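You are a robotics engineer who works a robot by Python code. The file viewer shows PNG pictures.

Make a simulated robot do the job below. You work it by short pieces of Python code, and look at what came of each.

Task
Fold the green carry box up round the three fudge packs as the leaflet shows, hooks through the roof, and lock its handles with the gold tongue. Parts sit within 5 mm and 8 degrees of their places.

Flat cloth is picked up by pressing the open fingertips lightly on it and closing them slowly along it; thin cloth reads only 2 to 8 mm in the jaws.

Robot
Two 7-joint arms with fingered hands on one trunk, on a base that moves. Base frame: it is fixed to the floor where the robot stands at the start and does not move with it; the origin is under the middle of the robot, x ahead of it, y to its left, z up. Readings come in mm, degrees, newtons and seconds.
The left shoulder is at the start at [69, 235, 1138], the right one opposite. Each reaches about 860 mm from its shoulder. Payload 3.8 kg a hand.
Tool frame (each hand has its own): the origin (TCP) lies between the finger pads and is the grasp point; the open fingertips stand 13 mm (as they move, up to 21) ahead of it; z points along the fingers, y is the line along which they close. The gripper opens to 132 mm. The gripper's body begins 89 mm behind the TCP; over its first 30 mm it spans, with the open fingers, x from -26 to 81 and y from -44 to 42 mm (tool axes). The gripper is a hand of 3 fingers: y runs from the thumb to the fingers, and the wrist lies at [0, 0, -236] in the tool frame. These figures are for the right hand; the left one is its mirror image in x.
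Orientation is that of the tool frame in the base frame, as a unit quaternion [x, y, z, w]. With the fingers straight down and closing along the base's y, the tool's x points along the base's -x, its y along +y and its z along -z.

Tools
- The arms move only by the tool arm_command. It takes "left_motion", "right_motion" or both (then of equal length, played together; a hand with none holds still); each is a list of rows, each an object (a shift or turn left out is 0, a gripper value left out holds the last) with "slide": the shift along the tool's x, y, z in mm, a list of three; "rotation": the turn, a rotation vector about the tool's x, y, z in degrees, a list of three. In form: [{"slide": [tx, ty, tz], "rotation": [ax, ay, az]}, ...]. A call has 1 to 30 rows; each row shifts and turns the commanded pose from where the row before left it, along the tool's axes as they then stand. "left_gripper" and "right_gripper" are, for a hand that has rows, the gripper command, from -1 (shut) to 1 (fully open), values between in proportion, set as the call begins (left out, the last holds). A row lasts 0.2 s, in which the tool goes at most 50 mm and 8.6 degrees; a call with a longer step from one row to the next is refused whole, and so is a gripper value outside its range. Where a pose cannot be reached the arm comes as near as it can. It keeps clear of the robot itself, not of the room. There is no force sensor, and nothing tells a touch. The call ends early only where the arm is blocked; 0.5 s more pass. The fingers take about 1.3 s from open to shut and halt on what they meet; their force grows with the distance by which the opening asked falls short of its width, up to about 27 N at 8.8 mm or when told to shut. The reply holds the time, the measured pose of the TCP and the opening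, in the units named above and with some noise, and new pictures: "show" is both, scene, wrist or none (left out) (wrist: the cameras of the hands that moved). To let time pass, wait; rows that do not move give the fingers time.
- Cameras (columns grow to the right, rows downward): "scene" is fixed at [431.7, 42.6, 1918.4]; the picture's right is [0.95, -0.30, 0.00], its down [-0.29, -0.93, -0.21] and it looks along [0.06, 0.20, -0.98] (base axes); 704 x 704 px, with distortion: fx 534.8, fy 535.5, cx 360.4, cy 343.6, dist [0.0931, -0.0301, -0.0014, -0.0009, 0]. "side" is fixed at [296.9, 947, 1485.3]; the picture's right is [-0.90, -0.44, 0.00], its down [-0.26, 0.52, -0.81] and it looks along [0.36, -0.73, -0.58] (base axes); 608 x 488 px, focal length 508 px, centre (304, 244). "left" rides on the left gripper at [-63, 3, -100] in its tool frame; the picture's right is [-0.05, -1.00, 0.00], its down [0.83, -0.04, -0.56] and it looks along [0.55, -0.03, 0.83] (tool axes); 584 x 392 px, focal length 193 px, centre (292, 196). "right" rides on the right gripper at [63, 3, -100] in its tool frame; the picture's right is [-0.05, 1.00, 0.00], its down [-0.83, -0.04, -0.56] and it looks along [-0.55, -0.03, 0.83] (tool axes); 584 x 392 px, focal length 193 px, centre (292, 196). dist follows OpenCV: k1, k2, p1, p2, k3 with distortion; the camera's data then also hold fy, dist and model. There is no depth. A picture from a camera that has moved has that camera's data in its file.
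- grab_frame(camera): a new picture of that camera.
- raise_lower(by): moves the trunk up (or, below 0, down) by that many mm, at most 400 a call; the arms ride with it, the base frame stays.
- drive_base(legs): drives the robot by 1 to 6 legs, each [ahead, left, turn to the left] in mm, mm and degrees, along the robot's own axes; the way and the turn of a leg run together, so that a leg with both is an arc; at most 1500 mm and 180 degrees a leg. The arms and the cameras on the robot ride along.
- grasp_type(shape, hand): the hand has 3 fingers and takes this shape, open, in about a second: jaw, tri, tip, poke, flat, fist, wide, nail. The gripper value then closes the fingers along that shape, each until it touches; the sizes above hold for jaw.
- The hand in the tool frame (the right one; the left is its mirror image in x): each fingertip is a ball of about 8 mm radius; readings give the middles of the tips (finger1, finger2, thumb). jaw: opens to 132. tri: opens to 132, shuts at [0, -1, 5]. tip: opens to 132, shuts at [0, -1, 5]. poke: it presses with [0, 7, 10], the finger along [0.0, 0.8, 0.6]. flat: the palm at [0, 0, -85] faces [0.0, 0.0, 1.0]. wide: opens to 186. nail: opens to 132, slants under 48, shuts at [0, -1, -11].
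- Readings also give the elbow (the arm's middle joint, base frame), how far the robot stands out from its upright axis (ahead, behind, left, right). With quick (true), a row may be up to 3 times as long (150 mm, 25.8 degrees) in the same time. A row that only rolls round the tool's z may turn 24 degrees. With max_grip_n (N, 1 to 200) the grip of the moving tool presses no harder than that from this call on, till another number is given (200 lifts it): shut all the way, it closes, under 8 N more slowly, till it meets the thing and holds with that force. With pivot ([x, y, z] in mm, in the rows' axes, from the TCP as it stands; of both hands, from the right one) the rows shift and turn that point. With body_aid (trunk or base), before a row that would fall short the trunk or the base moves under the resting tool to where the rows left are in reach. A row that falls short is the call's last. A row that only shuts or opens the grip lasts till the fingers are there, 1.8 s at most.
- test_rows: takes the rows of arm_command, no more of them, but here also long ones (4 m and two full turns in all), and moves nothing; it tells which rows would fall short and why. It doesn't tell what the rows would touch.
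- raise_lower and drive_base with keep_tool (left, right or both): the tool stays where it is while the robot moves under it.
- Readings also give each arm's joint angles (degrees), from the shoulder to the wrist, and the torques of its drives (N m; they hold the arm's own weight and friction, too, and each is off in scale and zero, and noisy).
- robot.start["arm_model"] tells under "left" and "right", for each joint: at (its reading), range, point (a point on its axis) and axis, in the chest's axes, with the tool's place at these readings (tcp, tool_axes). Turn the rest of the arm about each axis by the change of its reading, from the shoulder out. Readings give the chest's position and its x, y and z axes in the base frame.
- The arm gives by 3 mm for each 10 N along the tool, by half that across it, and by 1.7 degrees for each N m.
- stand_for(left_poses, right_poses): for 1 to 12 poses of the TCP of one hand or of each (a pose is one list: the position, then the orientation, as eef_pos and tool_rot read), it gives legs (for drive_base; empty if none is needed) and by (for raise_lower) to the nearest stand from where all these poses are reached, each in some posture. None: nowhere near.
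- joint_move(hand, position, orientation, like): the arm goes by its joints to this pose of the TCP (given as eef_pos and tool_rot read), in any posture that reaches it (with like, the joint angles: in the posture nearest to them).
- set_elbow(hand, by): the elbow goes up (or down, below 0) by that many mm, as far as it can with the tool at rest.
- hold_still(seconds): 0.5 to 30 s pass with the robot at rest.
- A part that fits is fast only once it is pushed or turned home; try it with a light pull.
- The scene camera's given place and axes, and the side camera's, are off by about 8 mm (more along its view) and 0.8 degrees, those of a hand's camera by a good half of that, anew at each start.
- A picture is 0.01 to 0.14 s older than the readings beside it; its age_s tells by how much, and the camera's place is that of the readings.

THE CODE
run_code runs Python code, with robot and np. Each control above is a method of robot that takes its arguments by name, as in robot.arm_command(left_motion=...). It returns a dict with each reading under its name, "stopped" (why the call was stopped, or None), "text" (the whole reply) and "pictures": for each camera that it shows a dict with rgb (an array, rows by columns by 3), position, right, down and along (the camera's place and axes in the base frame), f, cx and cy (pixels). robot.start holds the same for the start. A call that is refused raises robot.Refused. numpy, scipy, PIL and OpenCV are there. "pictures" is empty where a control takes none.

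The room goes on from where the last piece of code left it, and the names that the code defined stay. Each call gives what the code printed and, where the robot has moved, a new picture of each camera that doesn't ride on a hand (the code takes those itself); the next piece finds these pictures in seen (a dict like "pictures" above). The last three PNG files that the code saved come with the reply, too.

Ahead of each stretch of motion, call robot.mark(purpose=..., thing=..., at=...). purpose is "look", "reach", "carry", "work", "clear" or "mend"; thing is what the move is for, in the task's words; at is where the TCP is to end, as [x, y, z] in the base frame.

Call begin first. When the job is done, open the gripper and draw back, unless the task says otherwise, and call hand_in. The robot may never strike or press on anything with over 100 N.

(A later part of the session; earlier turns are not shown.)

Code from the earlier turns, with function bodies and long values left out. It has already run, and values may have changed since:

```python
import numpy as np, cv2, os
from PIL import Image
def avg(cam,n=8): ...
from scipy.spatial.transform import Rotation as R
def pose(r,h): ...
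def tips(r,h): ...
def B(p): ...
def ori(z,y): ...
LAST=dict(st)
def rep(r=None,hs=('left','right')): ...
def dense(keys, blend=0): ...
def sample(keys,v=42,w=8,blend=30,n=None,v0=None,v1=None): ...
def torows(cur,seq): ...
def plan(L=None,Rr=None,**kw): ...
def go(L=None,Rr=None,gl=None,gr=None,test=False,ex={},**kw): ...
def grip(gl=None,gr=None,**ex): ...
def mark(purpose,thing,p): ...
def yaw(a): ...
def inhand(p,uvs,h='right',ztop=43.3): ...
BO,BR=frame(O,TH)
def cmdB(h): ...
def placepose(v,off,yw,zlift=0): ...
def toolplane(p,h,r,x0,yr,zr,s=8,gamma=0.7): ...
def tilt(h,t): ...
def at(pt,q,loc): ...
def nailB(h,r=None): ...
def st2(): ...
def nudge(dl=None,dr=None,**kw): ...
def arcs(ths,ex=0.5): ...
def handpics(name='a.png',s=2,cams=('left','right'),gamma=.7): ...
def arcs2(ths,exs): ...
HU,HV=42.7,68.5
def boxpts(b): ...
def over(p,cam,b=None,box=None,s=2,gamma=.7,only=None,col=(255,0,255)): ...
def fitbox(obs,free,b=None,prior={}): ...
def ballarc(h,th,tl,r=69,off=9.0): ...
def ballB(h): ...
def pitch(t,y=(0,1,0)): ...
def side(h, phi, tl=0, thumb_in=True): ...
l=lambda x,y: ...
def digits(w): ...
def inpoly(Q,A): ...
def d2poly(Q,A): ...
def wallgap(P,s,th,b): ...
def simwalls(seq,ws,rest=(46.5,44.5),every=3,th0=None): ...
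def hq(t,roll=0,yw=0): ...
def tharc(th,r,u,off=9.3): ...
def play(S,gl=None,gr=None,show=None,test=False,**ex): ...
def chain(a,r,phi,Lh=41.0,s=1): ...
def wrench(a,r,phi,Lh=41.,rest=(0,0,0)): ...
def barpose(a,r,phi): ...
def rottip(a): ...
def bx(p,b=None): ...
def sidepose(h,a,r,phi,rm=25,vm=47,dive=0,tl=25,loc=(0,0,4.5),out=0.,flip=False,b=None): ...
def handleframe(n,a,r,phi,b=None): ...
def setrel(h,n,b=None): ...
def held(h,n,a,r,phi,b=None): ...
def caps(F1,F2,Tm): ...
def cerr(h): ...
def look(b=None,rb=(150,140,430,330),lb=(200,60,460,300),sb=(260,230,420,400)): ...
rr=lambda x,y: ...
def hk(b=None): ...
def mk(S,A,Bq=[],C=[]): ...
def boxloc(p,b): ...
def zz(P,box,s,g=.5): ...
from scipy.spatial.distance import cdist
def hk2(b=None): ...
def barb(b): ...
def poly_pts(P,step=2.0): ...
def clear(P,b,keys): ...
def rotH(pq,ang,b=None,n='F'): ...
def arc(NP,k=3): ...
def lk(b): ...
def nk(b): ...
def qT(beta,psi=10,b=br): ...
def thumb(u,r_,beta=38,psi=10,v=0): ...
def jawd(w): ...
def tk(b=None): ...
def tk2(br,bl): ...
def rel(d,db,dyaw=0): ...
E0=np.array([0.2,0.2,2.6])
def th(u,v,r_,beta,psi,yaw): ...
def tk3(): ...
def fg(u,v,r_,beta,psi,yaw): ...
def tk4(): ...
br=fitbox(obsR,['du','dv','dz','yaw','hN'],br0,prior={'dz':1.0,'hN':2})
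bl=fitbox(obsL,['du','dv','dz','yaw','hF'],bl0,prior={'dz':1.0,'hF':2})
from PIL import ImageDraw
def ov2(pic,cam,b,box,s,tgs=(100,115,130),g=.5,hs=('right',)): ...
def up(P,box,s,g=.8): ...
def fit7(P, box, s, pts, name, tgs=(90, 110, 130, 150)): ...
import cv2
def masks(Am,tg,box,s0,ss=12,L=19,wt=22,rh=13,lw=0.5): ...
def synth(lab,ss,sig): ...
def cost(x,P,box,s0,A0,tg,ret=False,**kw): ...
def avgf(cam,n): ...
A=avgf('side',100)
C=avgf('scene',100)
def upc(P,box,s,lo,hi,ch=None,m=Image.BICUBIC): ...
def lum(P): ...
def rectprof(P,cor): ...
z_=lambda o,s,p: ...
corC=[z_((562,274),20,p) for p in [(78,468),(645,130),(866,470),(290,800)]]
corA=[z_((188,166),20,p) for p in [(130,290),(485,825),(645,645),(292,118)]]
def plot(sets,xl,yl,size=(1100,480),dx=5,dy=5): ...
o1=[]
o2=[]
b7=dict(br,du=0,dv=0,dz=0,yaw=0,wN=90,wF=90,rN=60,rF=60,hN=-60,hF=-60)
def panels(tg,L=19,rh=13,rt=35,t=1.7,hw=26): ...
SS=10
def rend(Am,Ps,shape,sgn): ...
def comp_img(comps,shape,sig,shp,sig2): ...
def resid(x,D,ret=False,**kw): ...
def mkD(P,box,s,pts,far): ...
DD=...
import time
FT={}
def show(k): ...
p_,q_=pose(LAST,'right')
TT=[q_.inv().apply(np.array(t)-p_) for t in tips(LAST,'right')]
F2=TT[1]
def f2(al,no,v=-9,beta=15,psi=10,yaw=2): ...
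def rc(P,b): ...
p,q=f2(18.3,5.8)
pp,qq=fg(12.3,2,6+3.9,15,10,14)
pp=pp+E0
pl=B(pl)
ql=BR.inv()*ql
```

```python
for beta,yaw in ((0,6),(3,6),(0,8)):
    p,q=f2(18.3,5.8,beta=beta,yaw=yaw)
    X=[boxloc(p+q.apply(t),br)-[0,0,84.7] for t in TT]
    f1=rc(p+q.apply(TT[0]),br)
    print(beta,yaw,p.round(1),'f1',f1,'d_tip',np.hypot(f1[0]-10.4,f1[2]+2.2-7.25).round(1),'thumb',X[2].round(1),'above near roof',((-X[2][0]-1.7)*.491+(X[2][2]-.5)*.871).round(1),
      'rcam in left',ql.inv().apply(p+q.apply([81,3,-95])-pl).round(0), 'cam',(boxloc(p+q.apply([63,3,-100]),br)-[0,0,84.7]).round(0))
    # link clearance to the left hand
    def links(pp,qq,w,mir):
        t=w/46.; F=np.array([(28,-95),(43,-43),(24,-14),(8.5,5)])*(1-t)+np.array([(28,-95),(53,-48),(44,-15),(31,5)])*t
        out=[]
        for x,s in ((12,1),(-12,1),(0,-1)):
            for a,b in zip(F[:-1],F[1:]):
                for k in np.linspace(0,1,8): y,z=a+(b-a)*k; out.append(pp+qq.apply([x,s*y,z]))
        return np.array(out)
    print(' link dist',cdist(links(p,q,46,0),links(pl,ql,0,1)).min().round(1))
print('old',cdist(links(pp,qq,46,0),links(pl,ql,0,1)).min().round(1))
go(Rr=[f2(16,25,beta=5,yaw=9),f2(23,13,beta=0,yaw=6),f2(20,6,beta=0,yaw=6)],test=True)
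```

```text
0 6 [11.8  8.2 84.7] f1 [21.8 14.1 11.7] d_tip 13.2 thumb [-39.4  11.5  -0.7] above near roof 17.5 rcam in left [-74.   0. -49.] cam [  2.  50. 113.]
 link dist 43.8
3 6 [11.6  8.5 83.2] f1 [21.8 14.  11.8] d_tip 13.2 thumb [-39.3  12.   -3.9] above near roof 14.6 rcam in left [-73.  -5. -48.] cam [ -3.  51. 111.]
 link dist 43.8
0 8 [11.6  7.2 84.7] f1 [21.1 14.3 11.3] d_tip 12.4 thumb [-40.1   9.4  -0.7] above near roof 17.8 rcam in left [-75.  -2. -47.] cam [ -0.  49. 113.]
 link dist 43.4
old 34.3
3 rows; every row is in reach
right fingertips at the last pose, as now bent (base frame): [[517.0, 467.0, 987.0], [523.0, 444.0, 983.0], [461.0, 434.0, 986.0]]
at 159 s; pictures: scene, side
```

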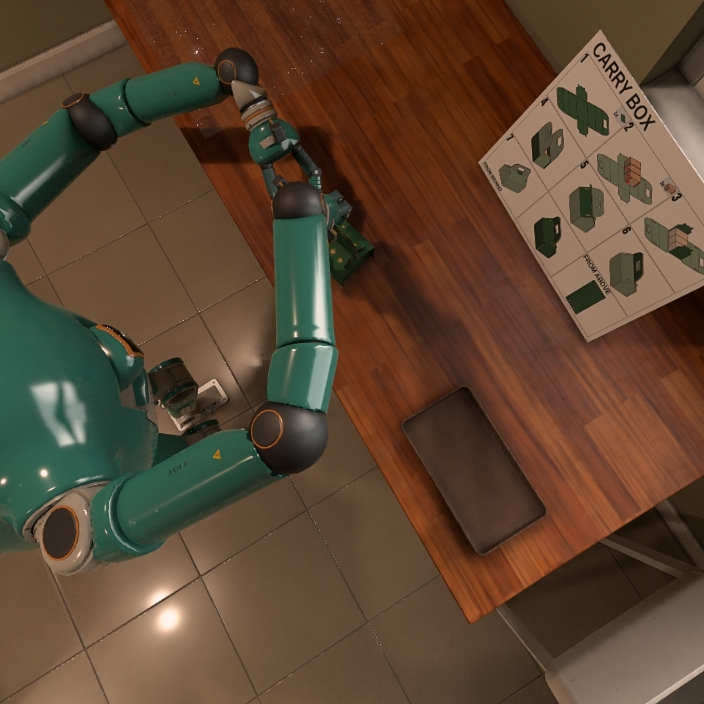

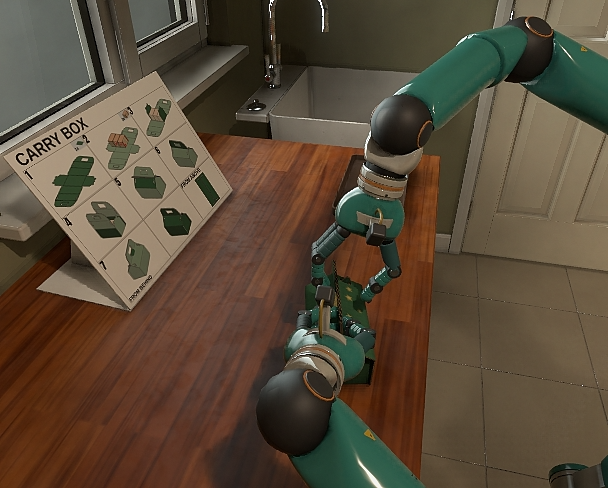

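```python
kw2=dict(beta=0,yaw=7)
tgt=f2(22.5,5.5,**kw2)
mark('mend','gold tongue',tgt[0])
go(Rr=[f2(15,23,beta=3,yaw=8),tgt],v=45,v1=15)
def st2():
    rep(hs=('left',))
    print('f1,f2',[rc(B(t),br).tolist() for t in tips(LAST,'right')[:2]],'cmd f2',rc(cmdB('right')[0]+cmdB('right')[1].apply(F2),br))
    S={c:avg(c,12) for c in ('right','left')}
    ov2(S['left'],'left',bl,(225,110,295,180),13,tgs=(115,130)).save('a.png')
    ov2(S['right'],'right',br,(270,140,360,260),9,tgs=(115,130)).save('b.png')
    return S
S=st2()
```

```text
t 160.5 stopped None
right: B[16.5  8.4 84.4] z[-0.02, 0.17, -0.98] y[0.99, 0.12, -0.0] w 47.5 J [125.6  30.2 -95.2  59.6 122.2 -77.2  44.2] err [ 1.4 -0.2  2. ] 0.2
t 160.5 stopped None
left: B[  6.8  57.9 104.6] z[-0.02, -0.91, -0.41] y[1.0, -0.02, -0.01] w 3.3 J [  68.5   50.4  -24.6   81.   -61.6   74.8 -148.7] err [ 2.9 -0.5 11.8] 0.9
f1,f2 [[25.9, 13.7, 13.5], [24.8, -9.3, 9.4]] cmd f2 [22.5 -9.   5.5]
at 160 s; pictures: scene, side, a.png, b.png
```

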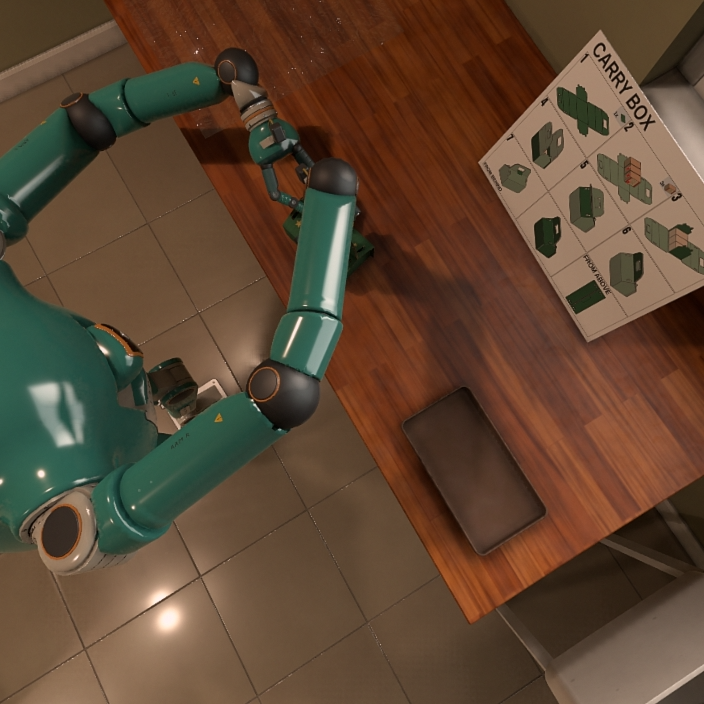

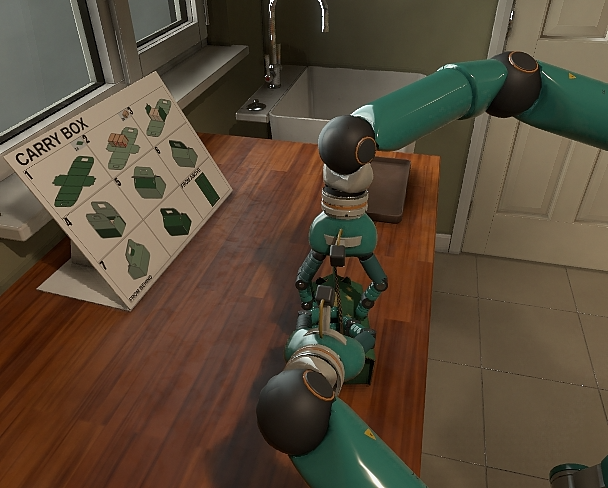

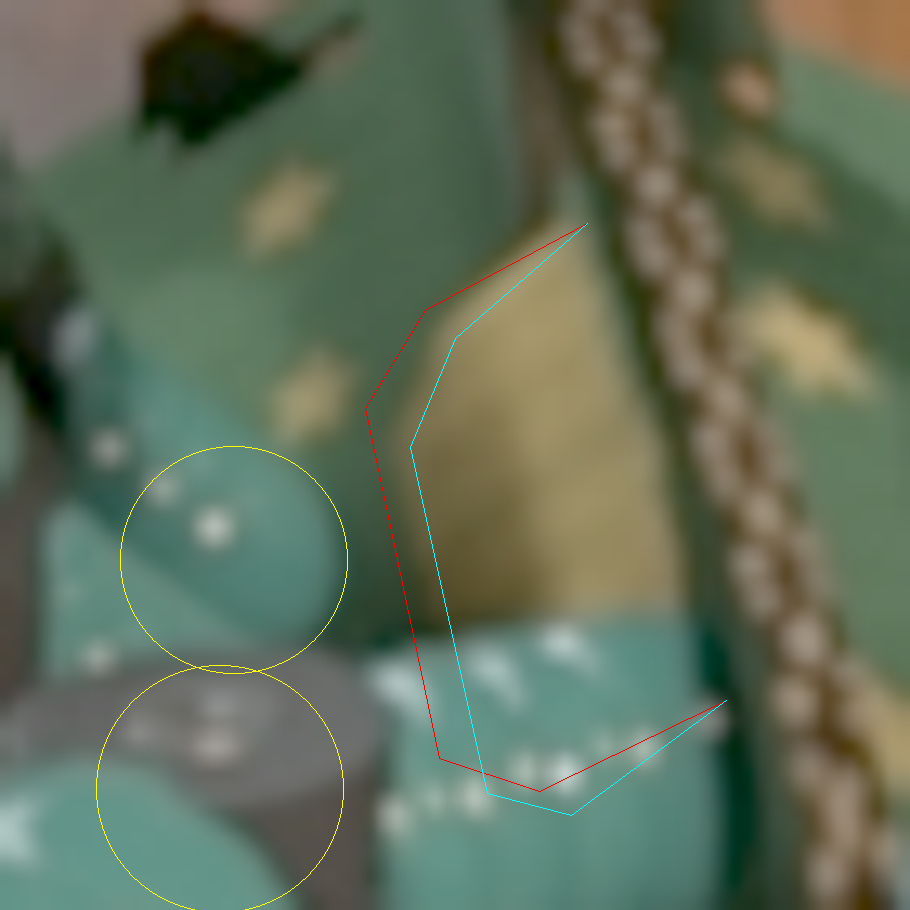

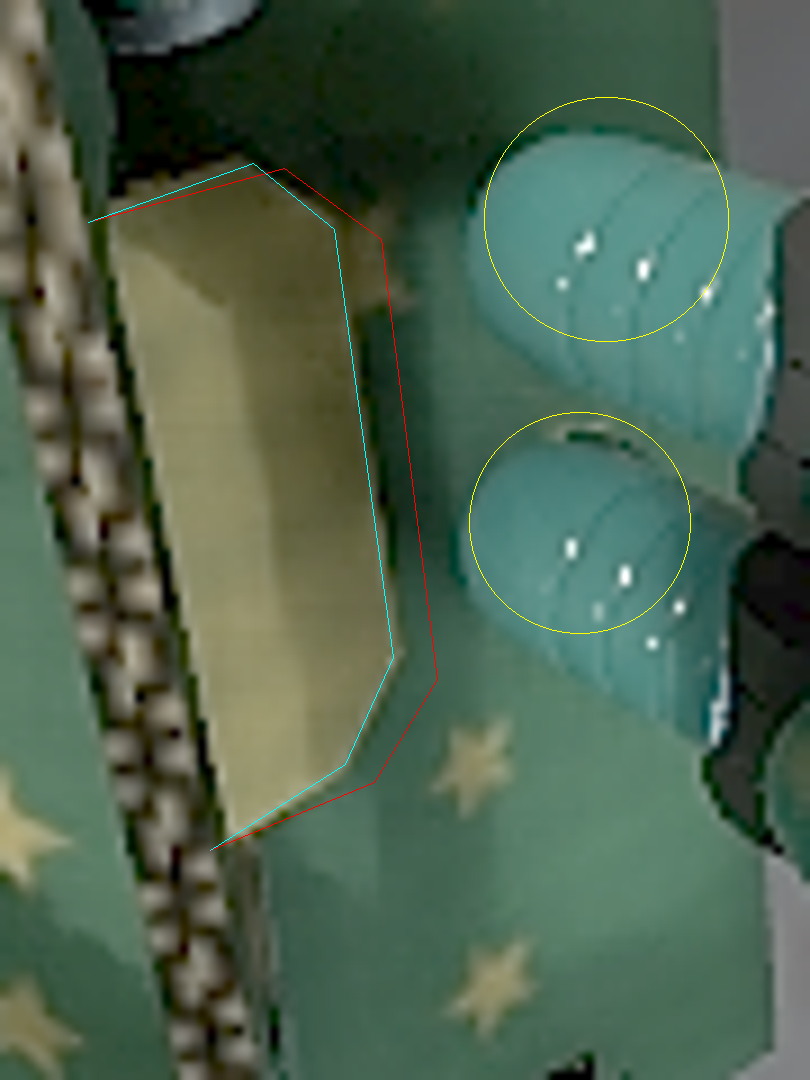

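```python
tgt=f2(16,1.8,**kw2)
mark('mend','gold tongue',tgt[0])
go(Rr=[f2(21,2.0,**kw2),tgt],n=4,blend=2)
Sprev=S
S=st2()
```

```text
t 161.8 stopped None
right: B[11.5  7.  85.9] z[-0.01, 0.17, -0.98] y[0.99, 0.12, 0.01] w 48.9 J [126.1  31.6 -95.1  62.9 121.6 -76.1  45.9] err [3.6 0.3 3.5] 0.4
t 161.8 stopped None
left: B[  7.9  58.6 105.2] z[-0.02, -0.91, -0.41] y[1.0, -0.02, -0.01] w 3.2 J [  68.5   50.4  -24.6   81.1  -61.6   74.8 -148.6] err [ 4.   0.2 12.4] 0.9
f1,f2 [[20.5, 13.5, 12.5], [24.3, -10.9, 8.3]] cmd f2 [16.  -9.   1.8]
at 162 s; pictures: scene, side, a.png, b.png
```

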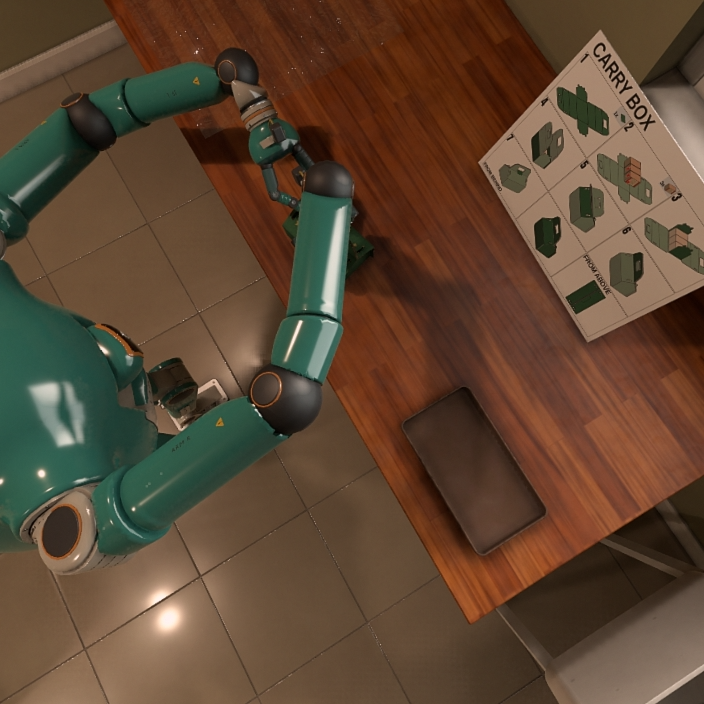

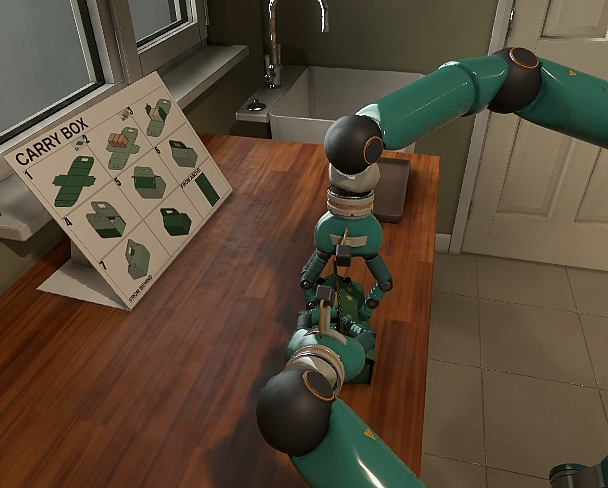

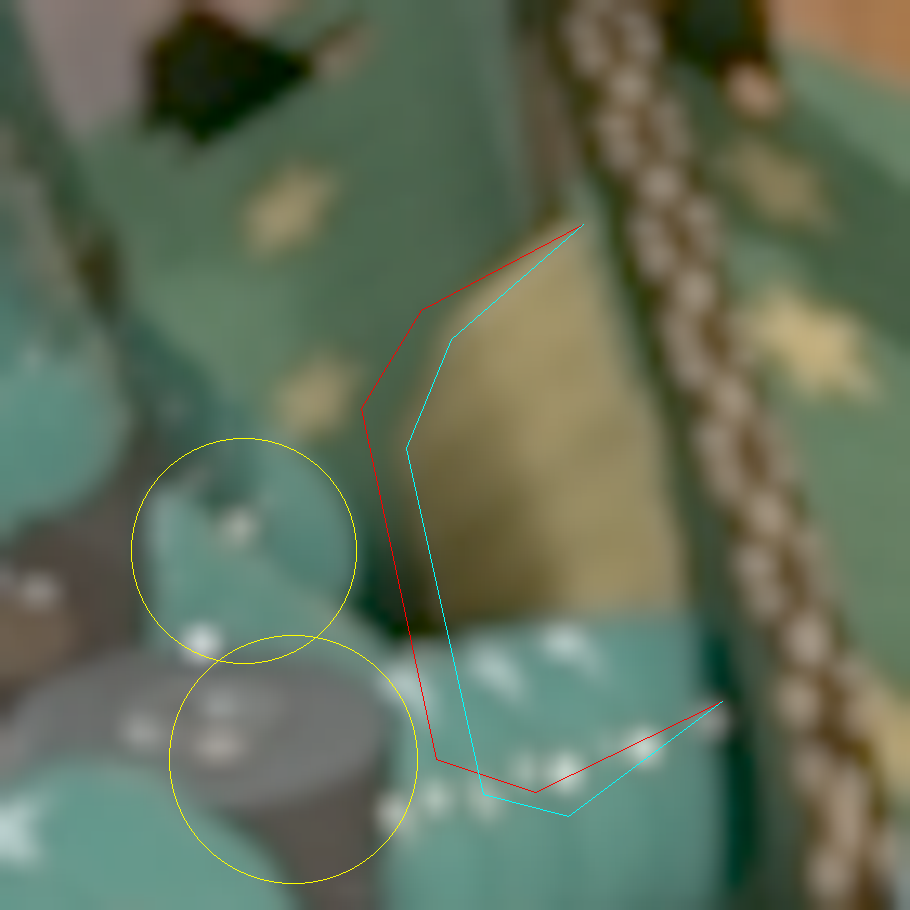

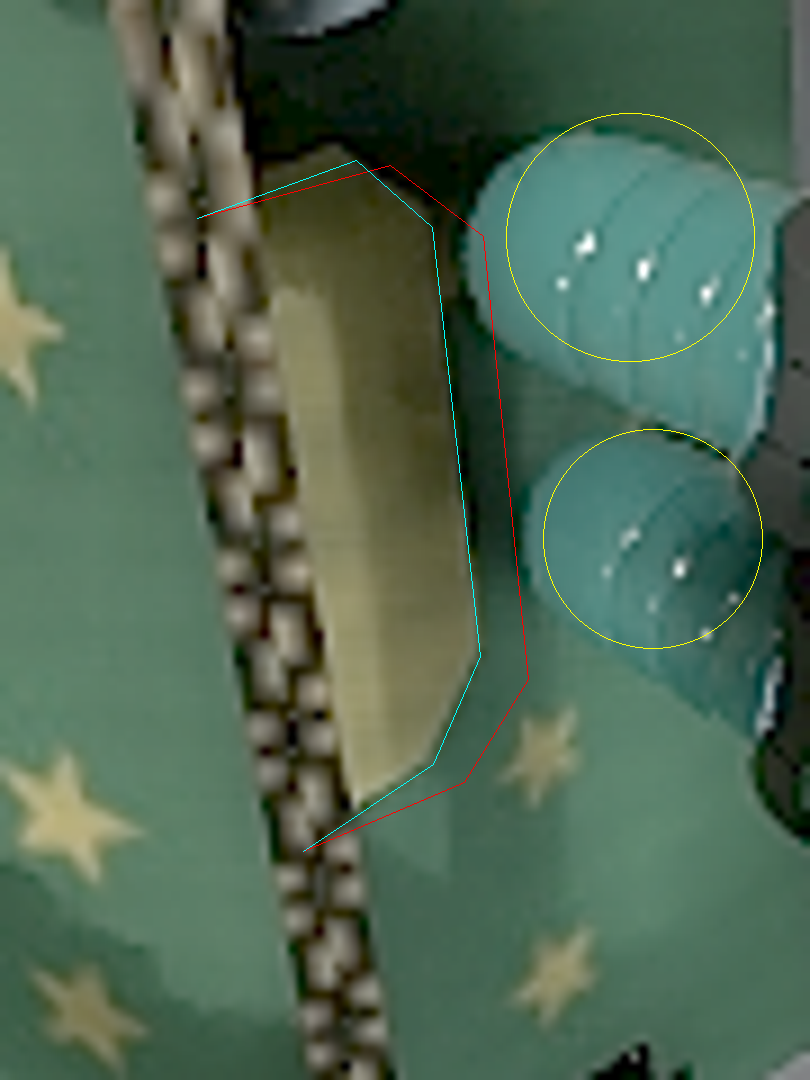

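```python
kw2=dict(beta=0,yaw=-4,v=-8)
tgt=f2(13.0,6.8,**kw2)
mark('mend','gold tongue',tgt[0])
go(Rr=[f2(17,7.3,**kw2),tgt],n=6,blend=1)
S=st2()
```

```text
t 163.6 stopped None
right: B[10.4 14.5 89.8] z[0.01, 0.17, -0.99] y[1.0, -0.07, -0.0] w 46.6 J [127.3  31.2 -96.1  63.5 121.4 -74.8  58. ] err [1.  1.1 1.6] 0.3
t 163.6 stopped None
left: B[  7.4  58.5 105.2] z[-0.02, -0.91, -0.41] y[1.0, -0.02, -0.01] w 3.2 J [  68.5   50.4  -24.6   81.1  -61.5   74.9 -148.6] err [ 3.4  0.  12.4] 0.8
f1,f2 [[20.2, 14.4, 16.5], [13.3, -7.5, 7.9]] cmd f2 [13.  -8.   6.8]
at 164 s; pictures: scene, side, a.png, b.png
```

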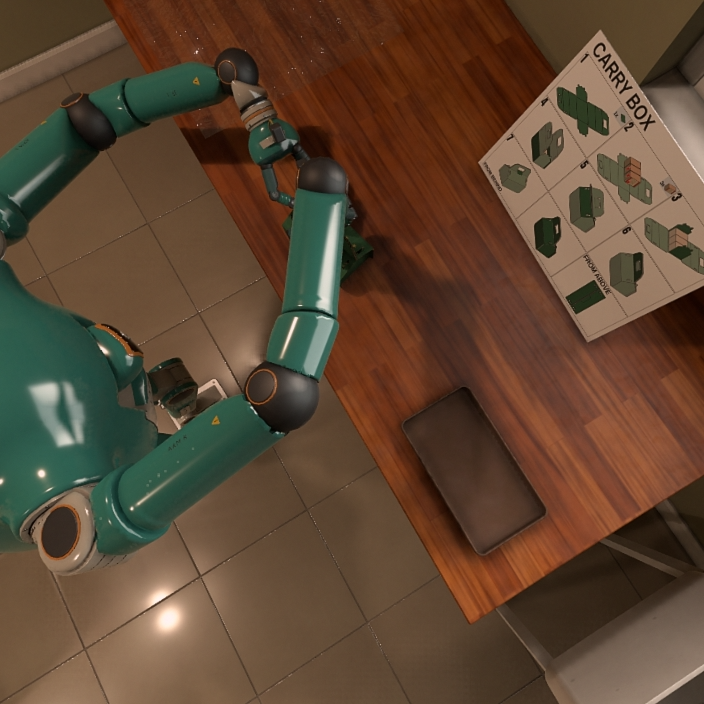

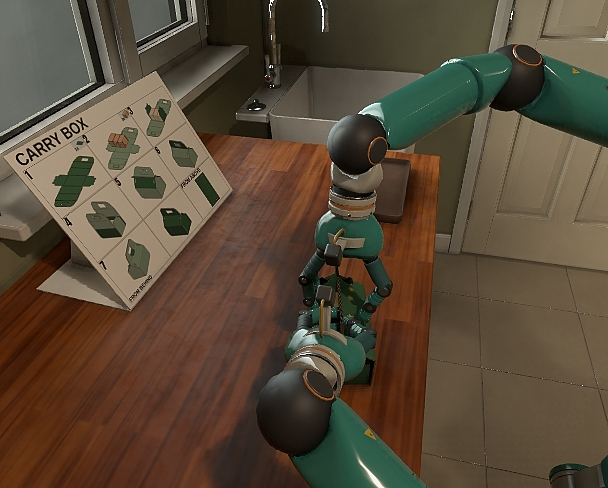

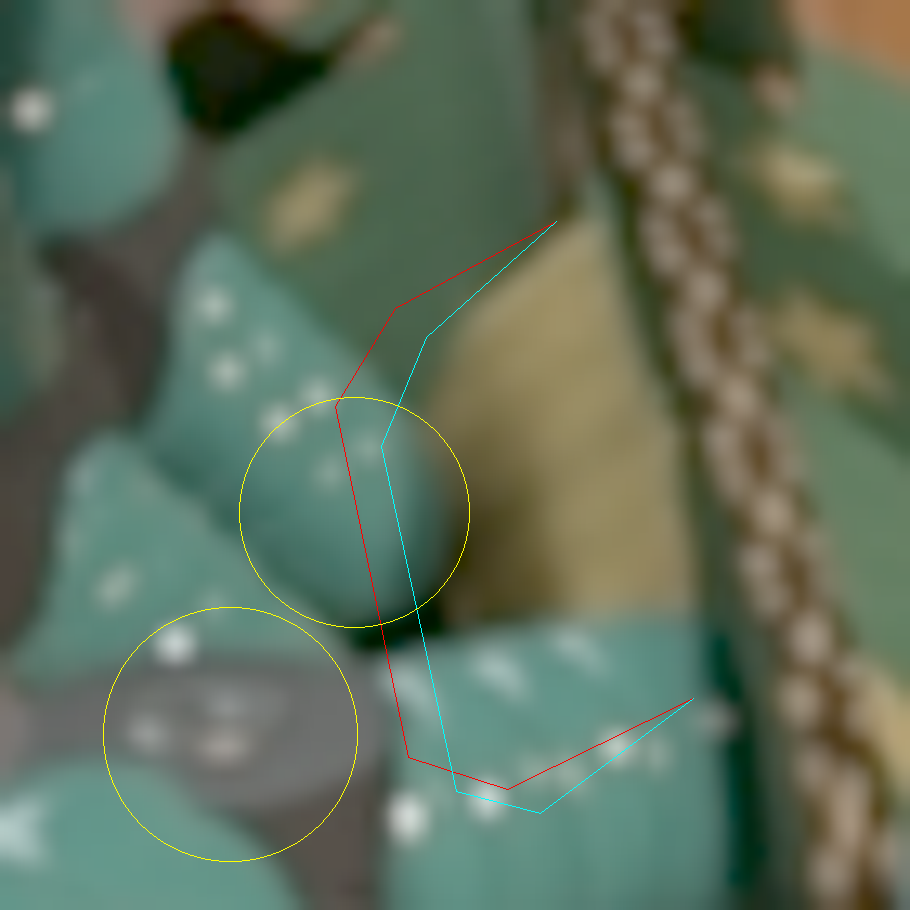

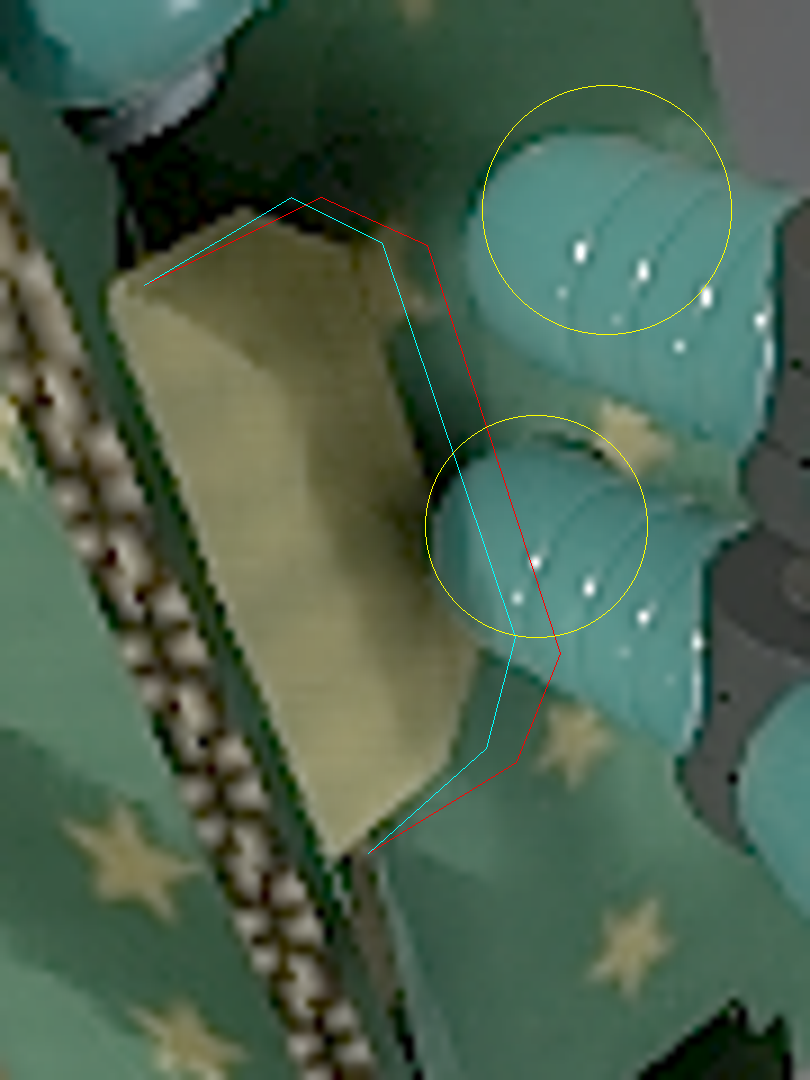

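```python
tgt=f2(12.0,12.0,**kw2)
mark('mend','gold tongue',tgt[0])
Sprev=S
go(Rr=[tgt],n=3)
S=st2()
Image.fromarray(np.hstack([zz(Sprev['left'],(245,115,290,170),14,.6),zz(S['left'],(245,115,290,170),14,.6)])).save('c.png')
```

```text
t 164.7 stopped None
right: B[11.7 14.  94.5] z[0.01, 0.17, -0.98] y[1.0, -0.07, -0.0] w 46.6 J [127.5  30.9 -95.7  62.5 121.6 -75.7  57.7] err [0.7 0.3 1.3] 0.3
t 164.7 stopped None
left: B[  7.2  56.9 104.9] z[-0.02, -0.91, -0.41] y[1.0, -0.02, -0.01] w 3.2 J [  68.5   50.4  -24.6   81.1  -61.6   74.9 -148.6] err [ 3.3 -1.6 12.1] 0.8
f1,f2 [[19.0, 13.7, 21.2], [12.1, -8.3, 12.5]] cmd f2 [12. -8. 12.]
at 165 s; pictures: scene, side, a.png, b.png, c.png
```

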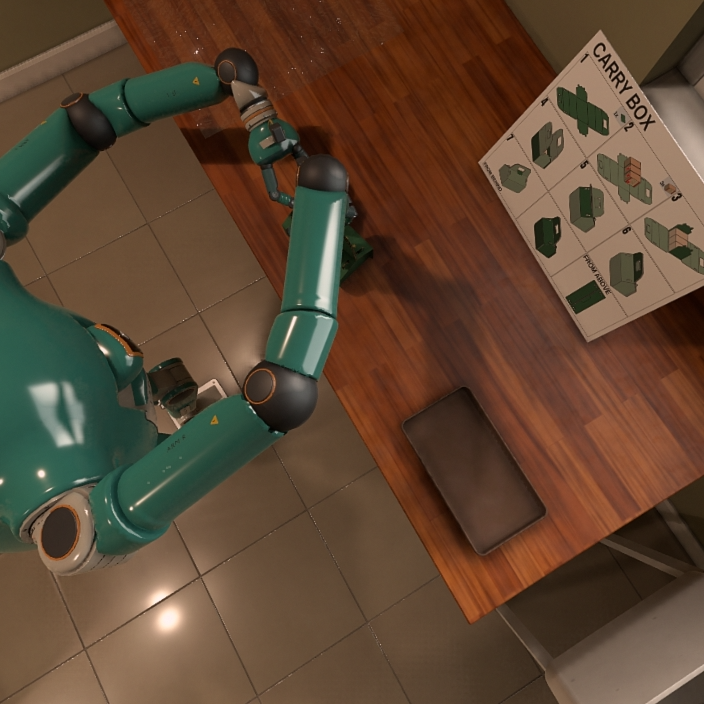

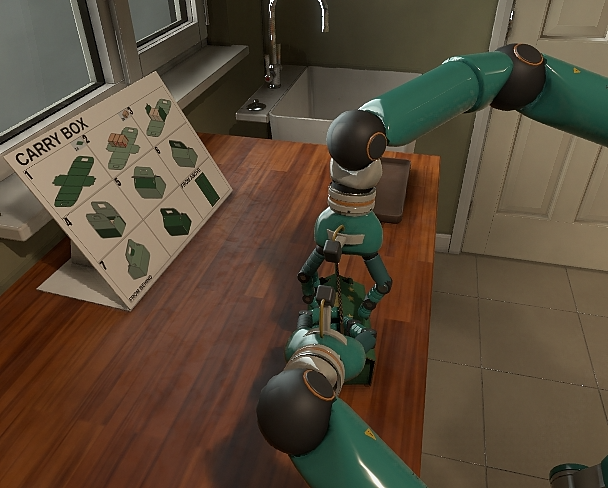

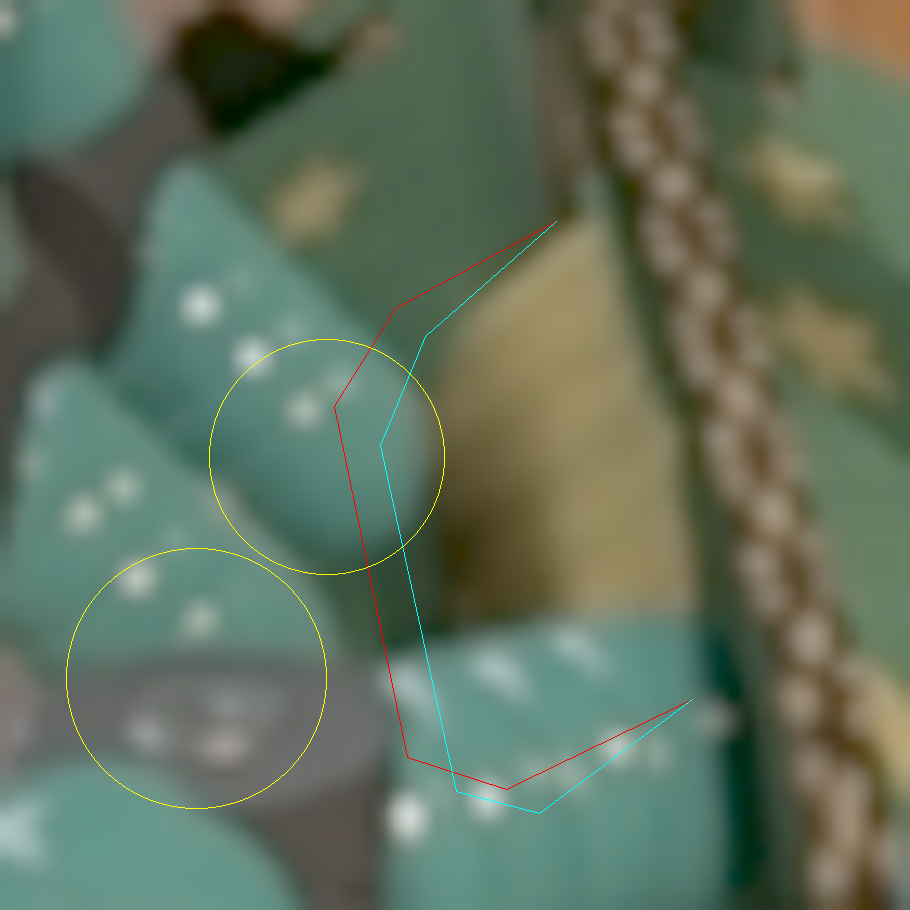

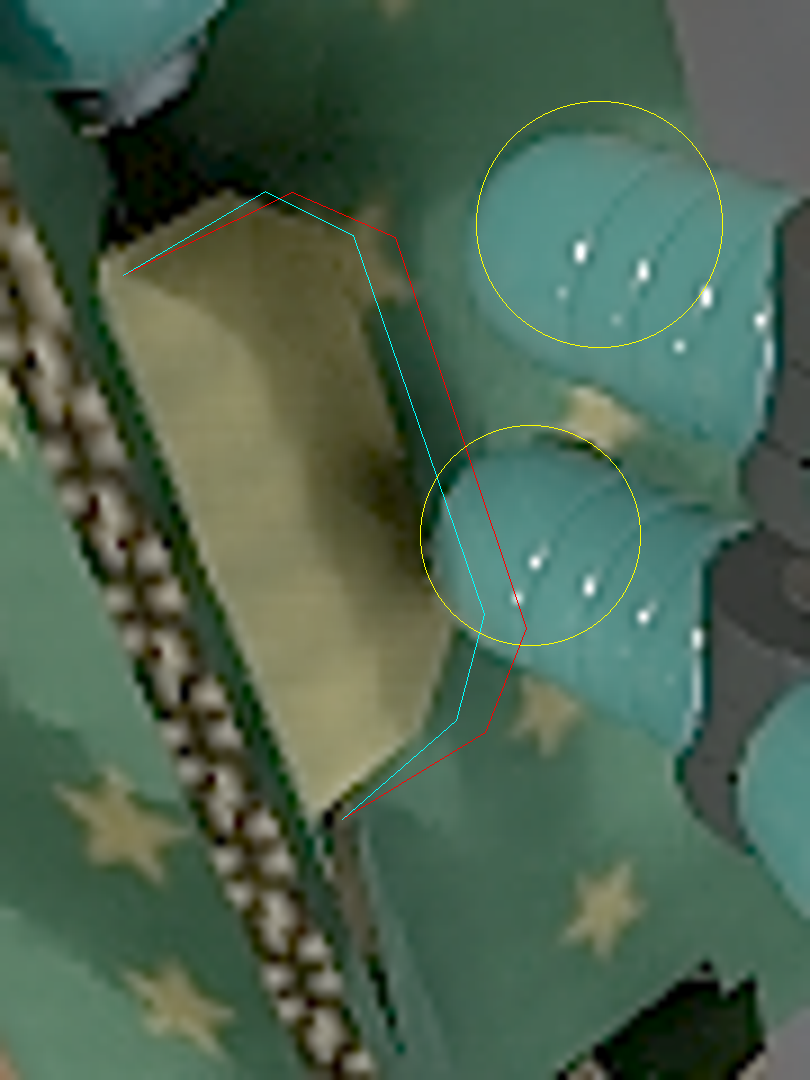

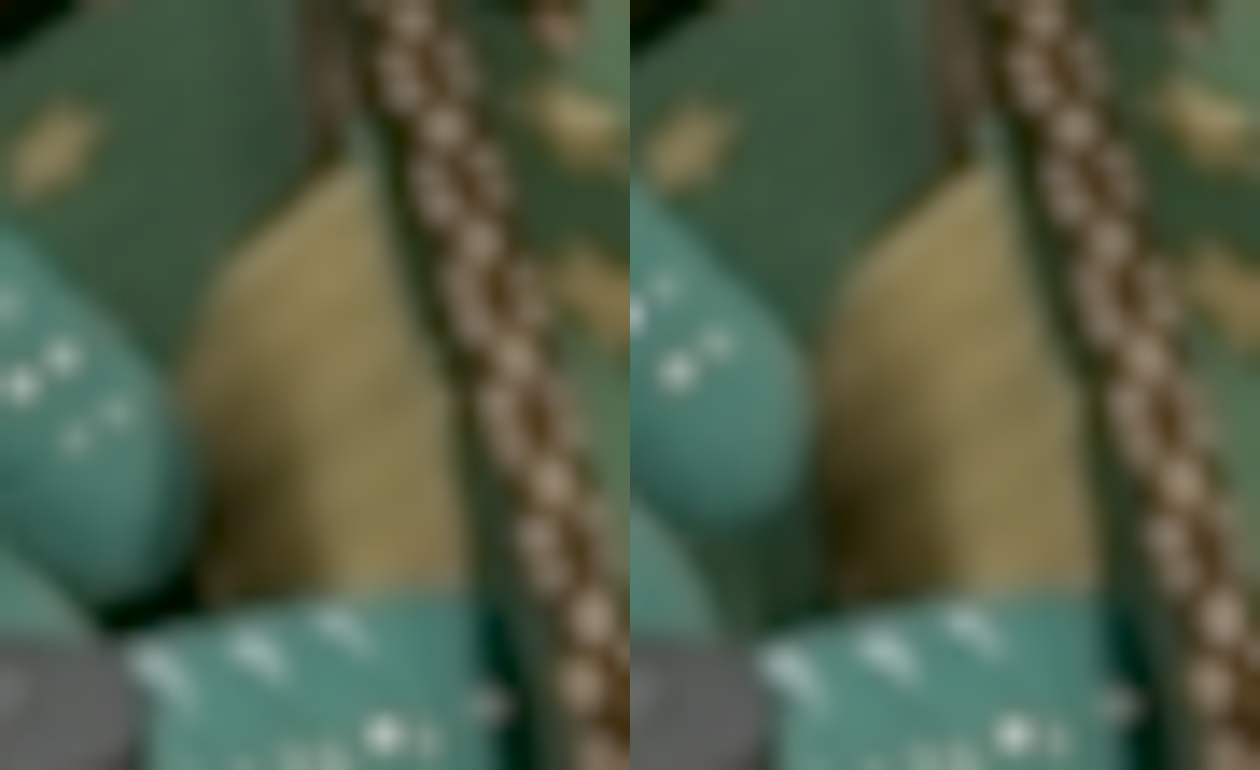

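```python
S={c:avg(c,12) for c in ('right','left')}
Image.fromarray(over(S['right'],'right',dict(br,tg=128),box=(210,100,390,300),s=5.5,gamma=.55)).save('a.png')
Image.fromarray(over(S['left'],'left',dict(bl,tg=128),box=(215,50,355,260),s=6,gamma=.5)).save('b.png')
def fm(al,no,v=0,beta=-20,psi=0,yaw=11,F=(0,17,5.4)):
    u=1.7+.871*al+.491*no; r_=.5-.491*al+.871*no
    be=np.radians(beta); qq=R.from_euler('z',yaw,degrees=True)*R.from_euler('x',psi,degrees=True)*ori([np.sin(be),0,-np.cos(be)],[np.cos(be),0,np.sin(be)])
    return at(bx([u,v,84.7+r_],br),qq,np.array(F))
for beta in (-15,-20,-25):
    for psi in (0,4):
        p,q=fm(18,8.5,beta=beta,psi=psi)
        print(beta,psi,'rcam in left',ql.inv().apply(p+q.apply([81,3,-95])-pl).round(0),end=' ')
        go(Rr=[(p,q)],test=True)
print(robot.start['arm_model']['right'])
```

```text
-15 0 rcam in left [-56.  29. -63.] 4 rows; right hand would fall short: row 4 (row 4: the arm is stretched; short by 5.0 mm and 6.0 degrees; no clear posture reaches the last pose from here; it does with the base 100.0 mm ahead and 0.0 to the left; it does with the tool turned by [27.0, -11.0, -6.0] degrees about the base axes; with body_aid the robot looks for a place from which the rows are in reach)
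right fingertips at the last pose, as now bent (base frame): [[526.0, 469.0, 983.0], [534.0, 446.0, 984.0], [476.0, 433.0, 1000.0]]
-15 4 rcam in left [-64.  31. -59.] 3 rows; right hand would fall short: row 3 (row 3: the arm is stretched; short by 5.0 mm and 6.0 degrees; no clear posture reaches the last pose from here; it does with the base 100.0 mm ahead and 0.0 to the left; it does with the tool turned by [27.0, -10.0, -7.0] degrees about the base axes; with body_aid the robot looks for a place from which the rows are in reach)
right fingertips at the last pose, as now bent (base frame): [[526.0, 469.0, 984.0], [534.0, 446.0, 983.0], [476.0, 432.0, 1000.0]]
-20 0 rcam in left [-54.  38. -64.] 4 rows; right hand would fall short: row 3, 4 (row 3: the arm is stretched; short by 3.0 mm and 5.0 degrees; no clear posture reaches the last pose from here; it does with the base 100.0 mm ahead and 0.0 to the left; it does with the tool turned by [27.0, -11.0, -7.0] degrees about the base axes; with body_aid the robot looks for a place from which the rows are in reach)
right fingertips at the last pose, as now bent (base frame): [[525.0, 468.0, 982.0], [534.0, 446.0, 983.0], [477.0, 433.0, 1004.0]]
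-20 4 rcam in left [-62.  39. -60.] 4 rows; right hand would fall short: row 3, 4 (row 3: the arm is stretched; short by 3.0 mm and 4.0 degrees; no clear posture reaches the last pose from here; it does with the base 100.0 mm ahead and 0.0 to the left; it does with the tool turned by [27.0, -11.0, -9.0] degrees about the base axes; with body_aid the robot looks for a place from which the rows are in reach)
right fingertips at the last pose, as now bent (base frame): [[525.0, 469.0, 983.0], [534.0, 446.0, 982.0], [477.0, 432.0, 1004.0]]
-25 0 rcam in left [-51.  46. -65.] 4 rows; right hand would fall short: row 3, 4 (row 3: the arm is stretched; short by 6.0 mm and 8.0 degrees; no clear posture reaches the last pose from here; it does with the base 200.0 mm ahead and 0.0 to the left; it does with the tool turned by [12.0, -27.0, 0.0] degrees about the base axes; with body_aid the robot looks for a place from which the rows are in reach)
right fingertips at the last pose, as now bent (base frame): [[525.0, 468.0, 981.0], [533.0, 446.0, 982.0], [478.0, 434.0, 1008.0]]
-25 4 rcam in left [-59.  48. -61.] 4 rows; right hand would fall short: row 3, 4 (row 3: the arm is stretched; short by 4.0 mm and 8.0 degrees; no clear posture reaches the last pose from here; it does with the base 200.0 mm ahead and 0.0 to the left; it does with the tool turned by [12.0, -27.0, -2.0] degrees about the base axes; with body_aid the robot looks for a place from which the rows are in reach)
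right fingertips at the last pose, as now bent (base frame): [[525.0, 469.0, 982.0], [533.0, 446.0, 981.0], [479.0, 433.0, 1008.0]]
{'at': [121.72, 51.78, -46.74, 120.31, 125.1, -108.82, 16.43], 'range': [[-66.0, 170.0], [-23.0, 147.0], [-147.0, 147.0], [2.0, 144.0], [-164.0, 164.0], [-115.0, 115.0], [-172.0, 172.0]], 'point': [[20.0, -173.9, 0.0], [37.4, -233.7, 29.7], [105.1, -273.8, 85.9], [262.9, -343.4, 234.5], [246.3, -255.5, 278.5], [173.2, -71.7, 321.7], [192.1, -71.6, 270.0]], 'axis': [[0.0, -0.9553, 0.2955], [0.5257, -0.2514, -0.8127], [0.7003, -0.4145, 0.5812], [-0.7138, -0.4164, 0.5631], [-0.3609, 0.9078, 0.2137], [0.9015, 0.2809, 0.3293], [0.3426, 0.002, -0.9395]], 'slides': [False, False, False, False, False, False, False], 'tcp': [254.2, -71.3, 99.7], 'tool_axes': [[-0.9395, 0.0021, -0.3426], [0.0013, 1.0, 0.0026], [0.3426, 0.002, -0.9395]]}
at 165 s; pictures: scene, side, a.png, b.png
```

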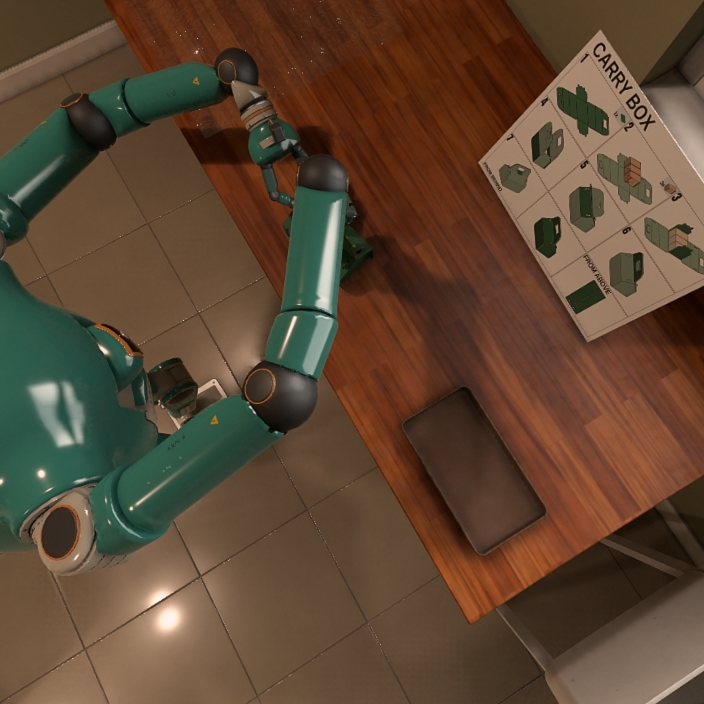

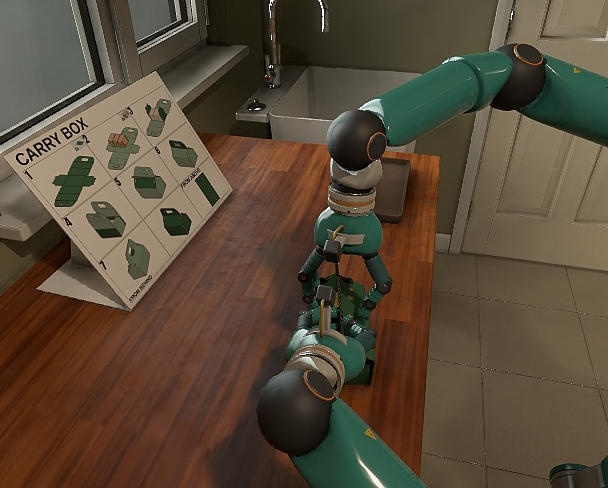

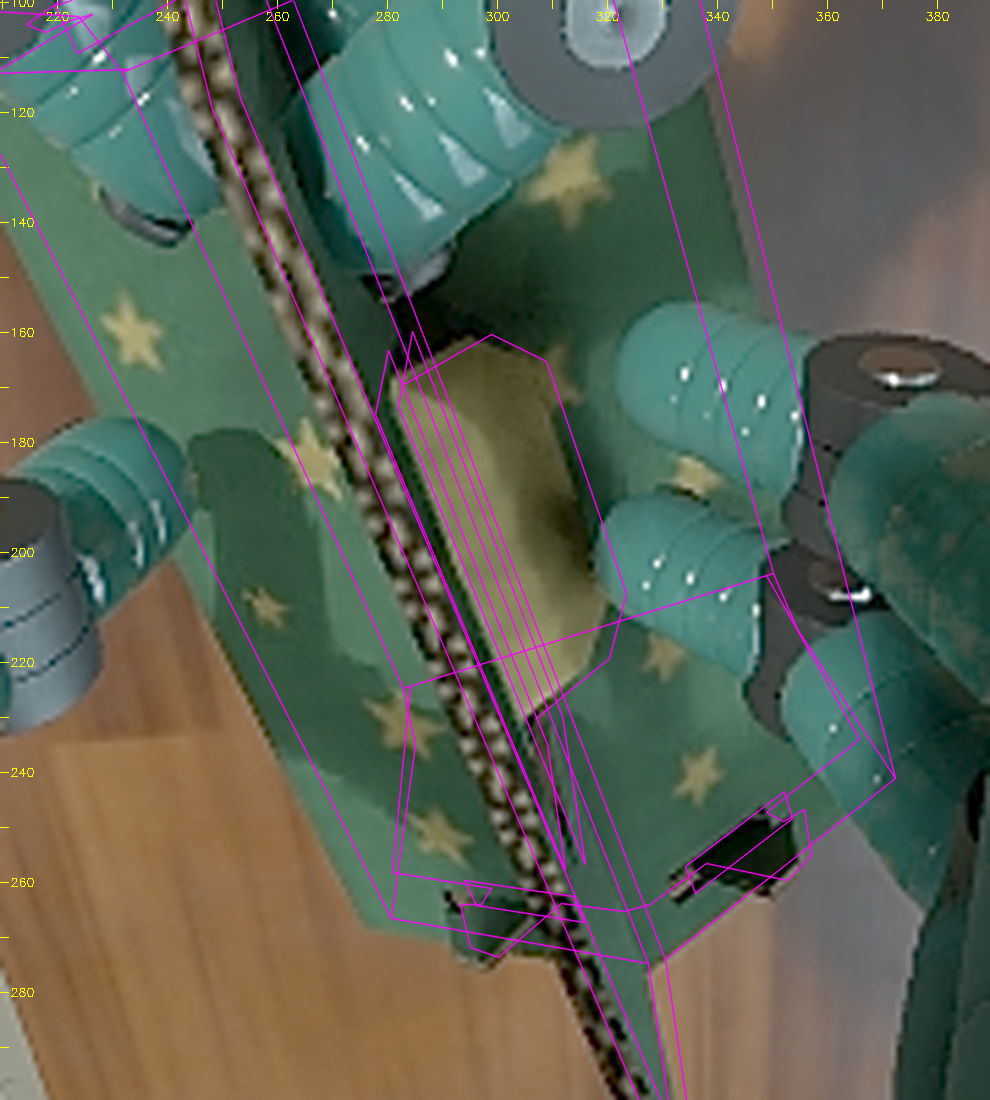

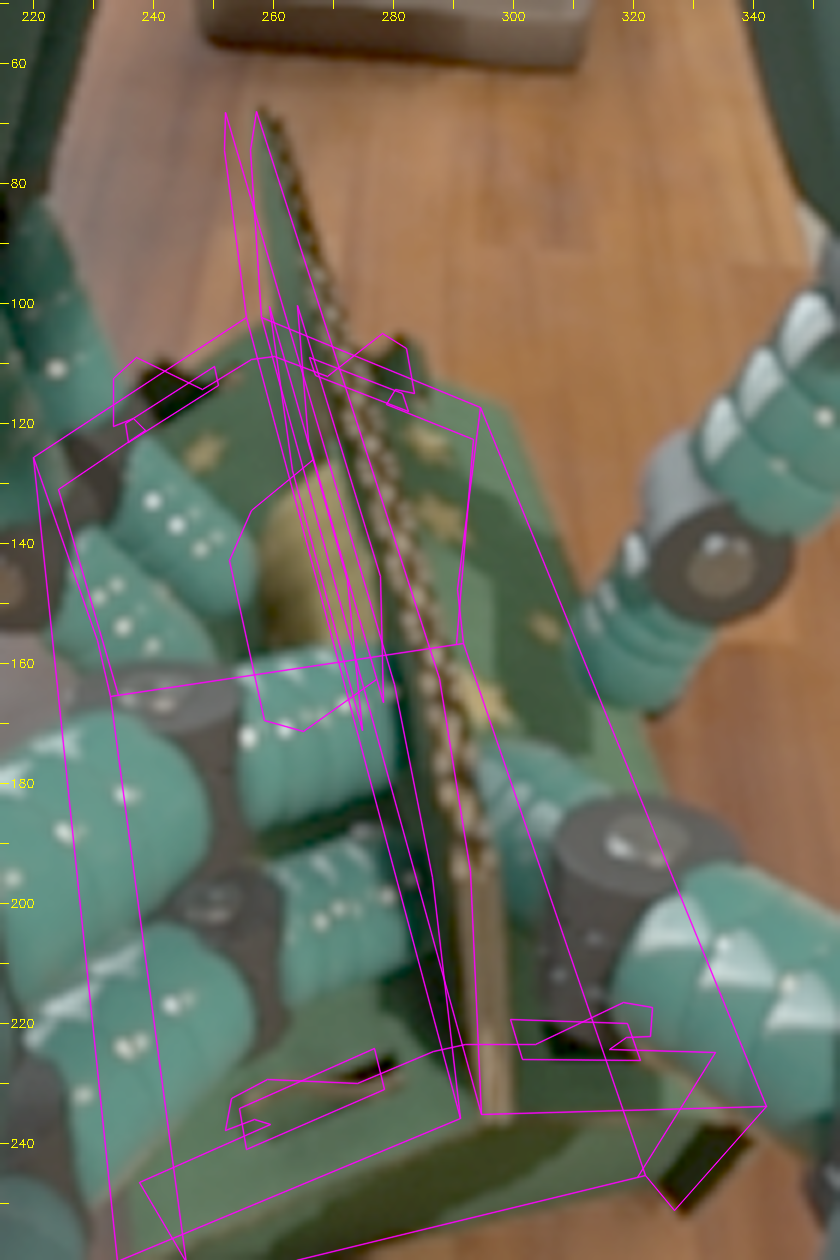

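```python
def grid(P,box,s,g=.6,step=5):
    im=Image.fromarray(zz(P,box,s,g)); d=ImageDraw.Draw(im)
    for x in range(box[0],box[2]):
        if x%step==0: d.line([((x-box[0]+.5)*s,0),((x-box[0]+.5)*s,8)],fill='yellow'); d.text(((x-box[0]+.5)*s+2,8),str(x),fill='yellow')
    for y in range(box[1],box[3]):
        if y%step==0: d.line([(0,(y-box[1]+.5)*s),(8,(y-box[1]+.5)*s)],fill='yellow'); d.text((10,(y-box[1]+.5)*s-5),str(y),fill='yellow')
    return im
grid(Sprev['right'],(275,150,355,245),11).save('a.png')
grid(Sprev['left'],(232,115,285,168),18).save('b.png')
grid(S['right'],(275,150,355,245),11).save('c.png')
ps=[robot.grab_frame(camera='left') for i in range(6)]
for r in ps: print(np.round(r['pictures']['left']['position'],1), np.round(r['pictures']['left']['along'],4), B(r['left_eef_pos']) if 'left_eef_pos' in r else '')
```

```text
[ 462.4  555.3 1107.9] [ 0.1 -0.5 -0.8] 
[ 462.4  555.3 1107.9] [ 0.1 -0.5 -0.8] 
[ 462.4  555.3 1107.9] [ 0.1 -0.5 -0.8] 
[ 462.4  555.3 1107.9] [ 0.1 -0.5 -0.8] 
[ 462.4  555.3 1107.9] [ 0.1 -0.5 -0.8] 
[ 462.4  555.3 1107.9] [ 0.1 -0.5 -0.8]
at 165 s; pictures: a.png, b.png, c.png
```

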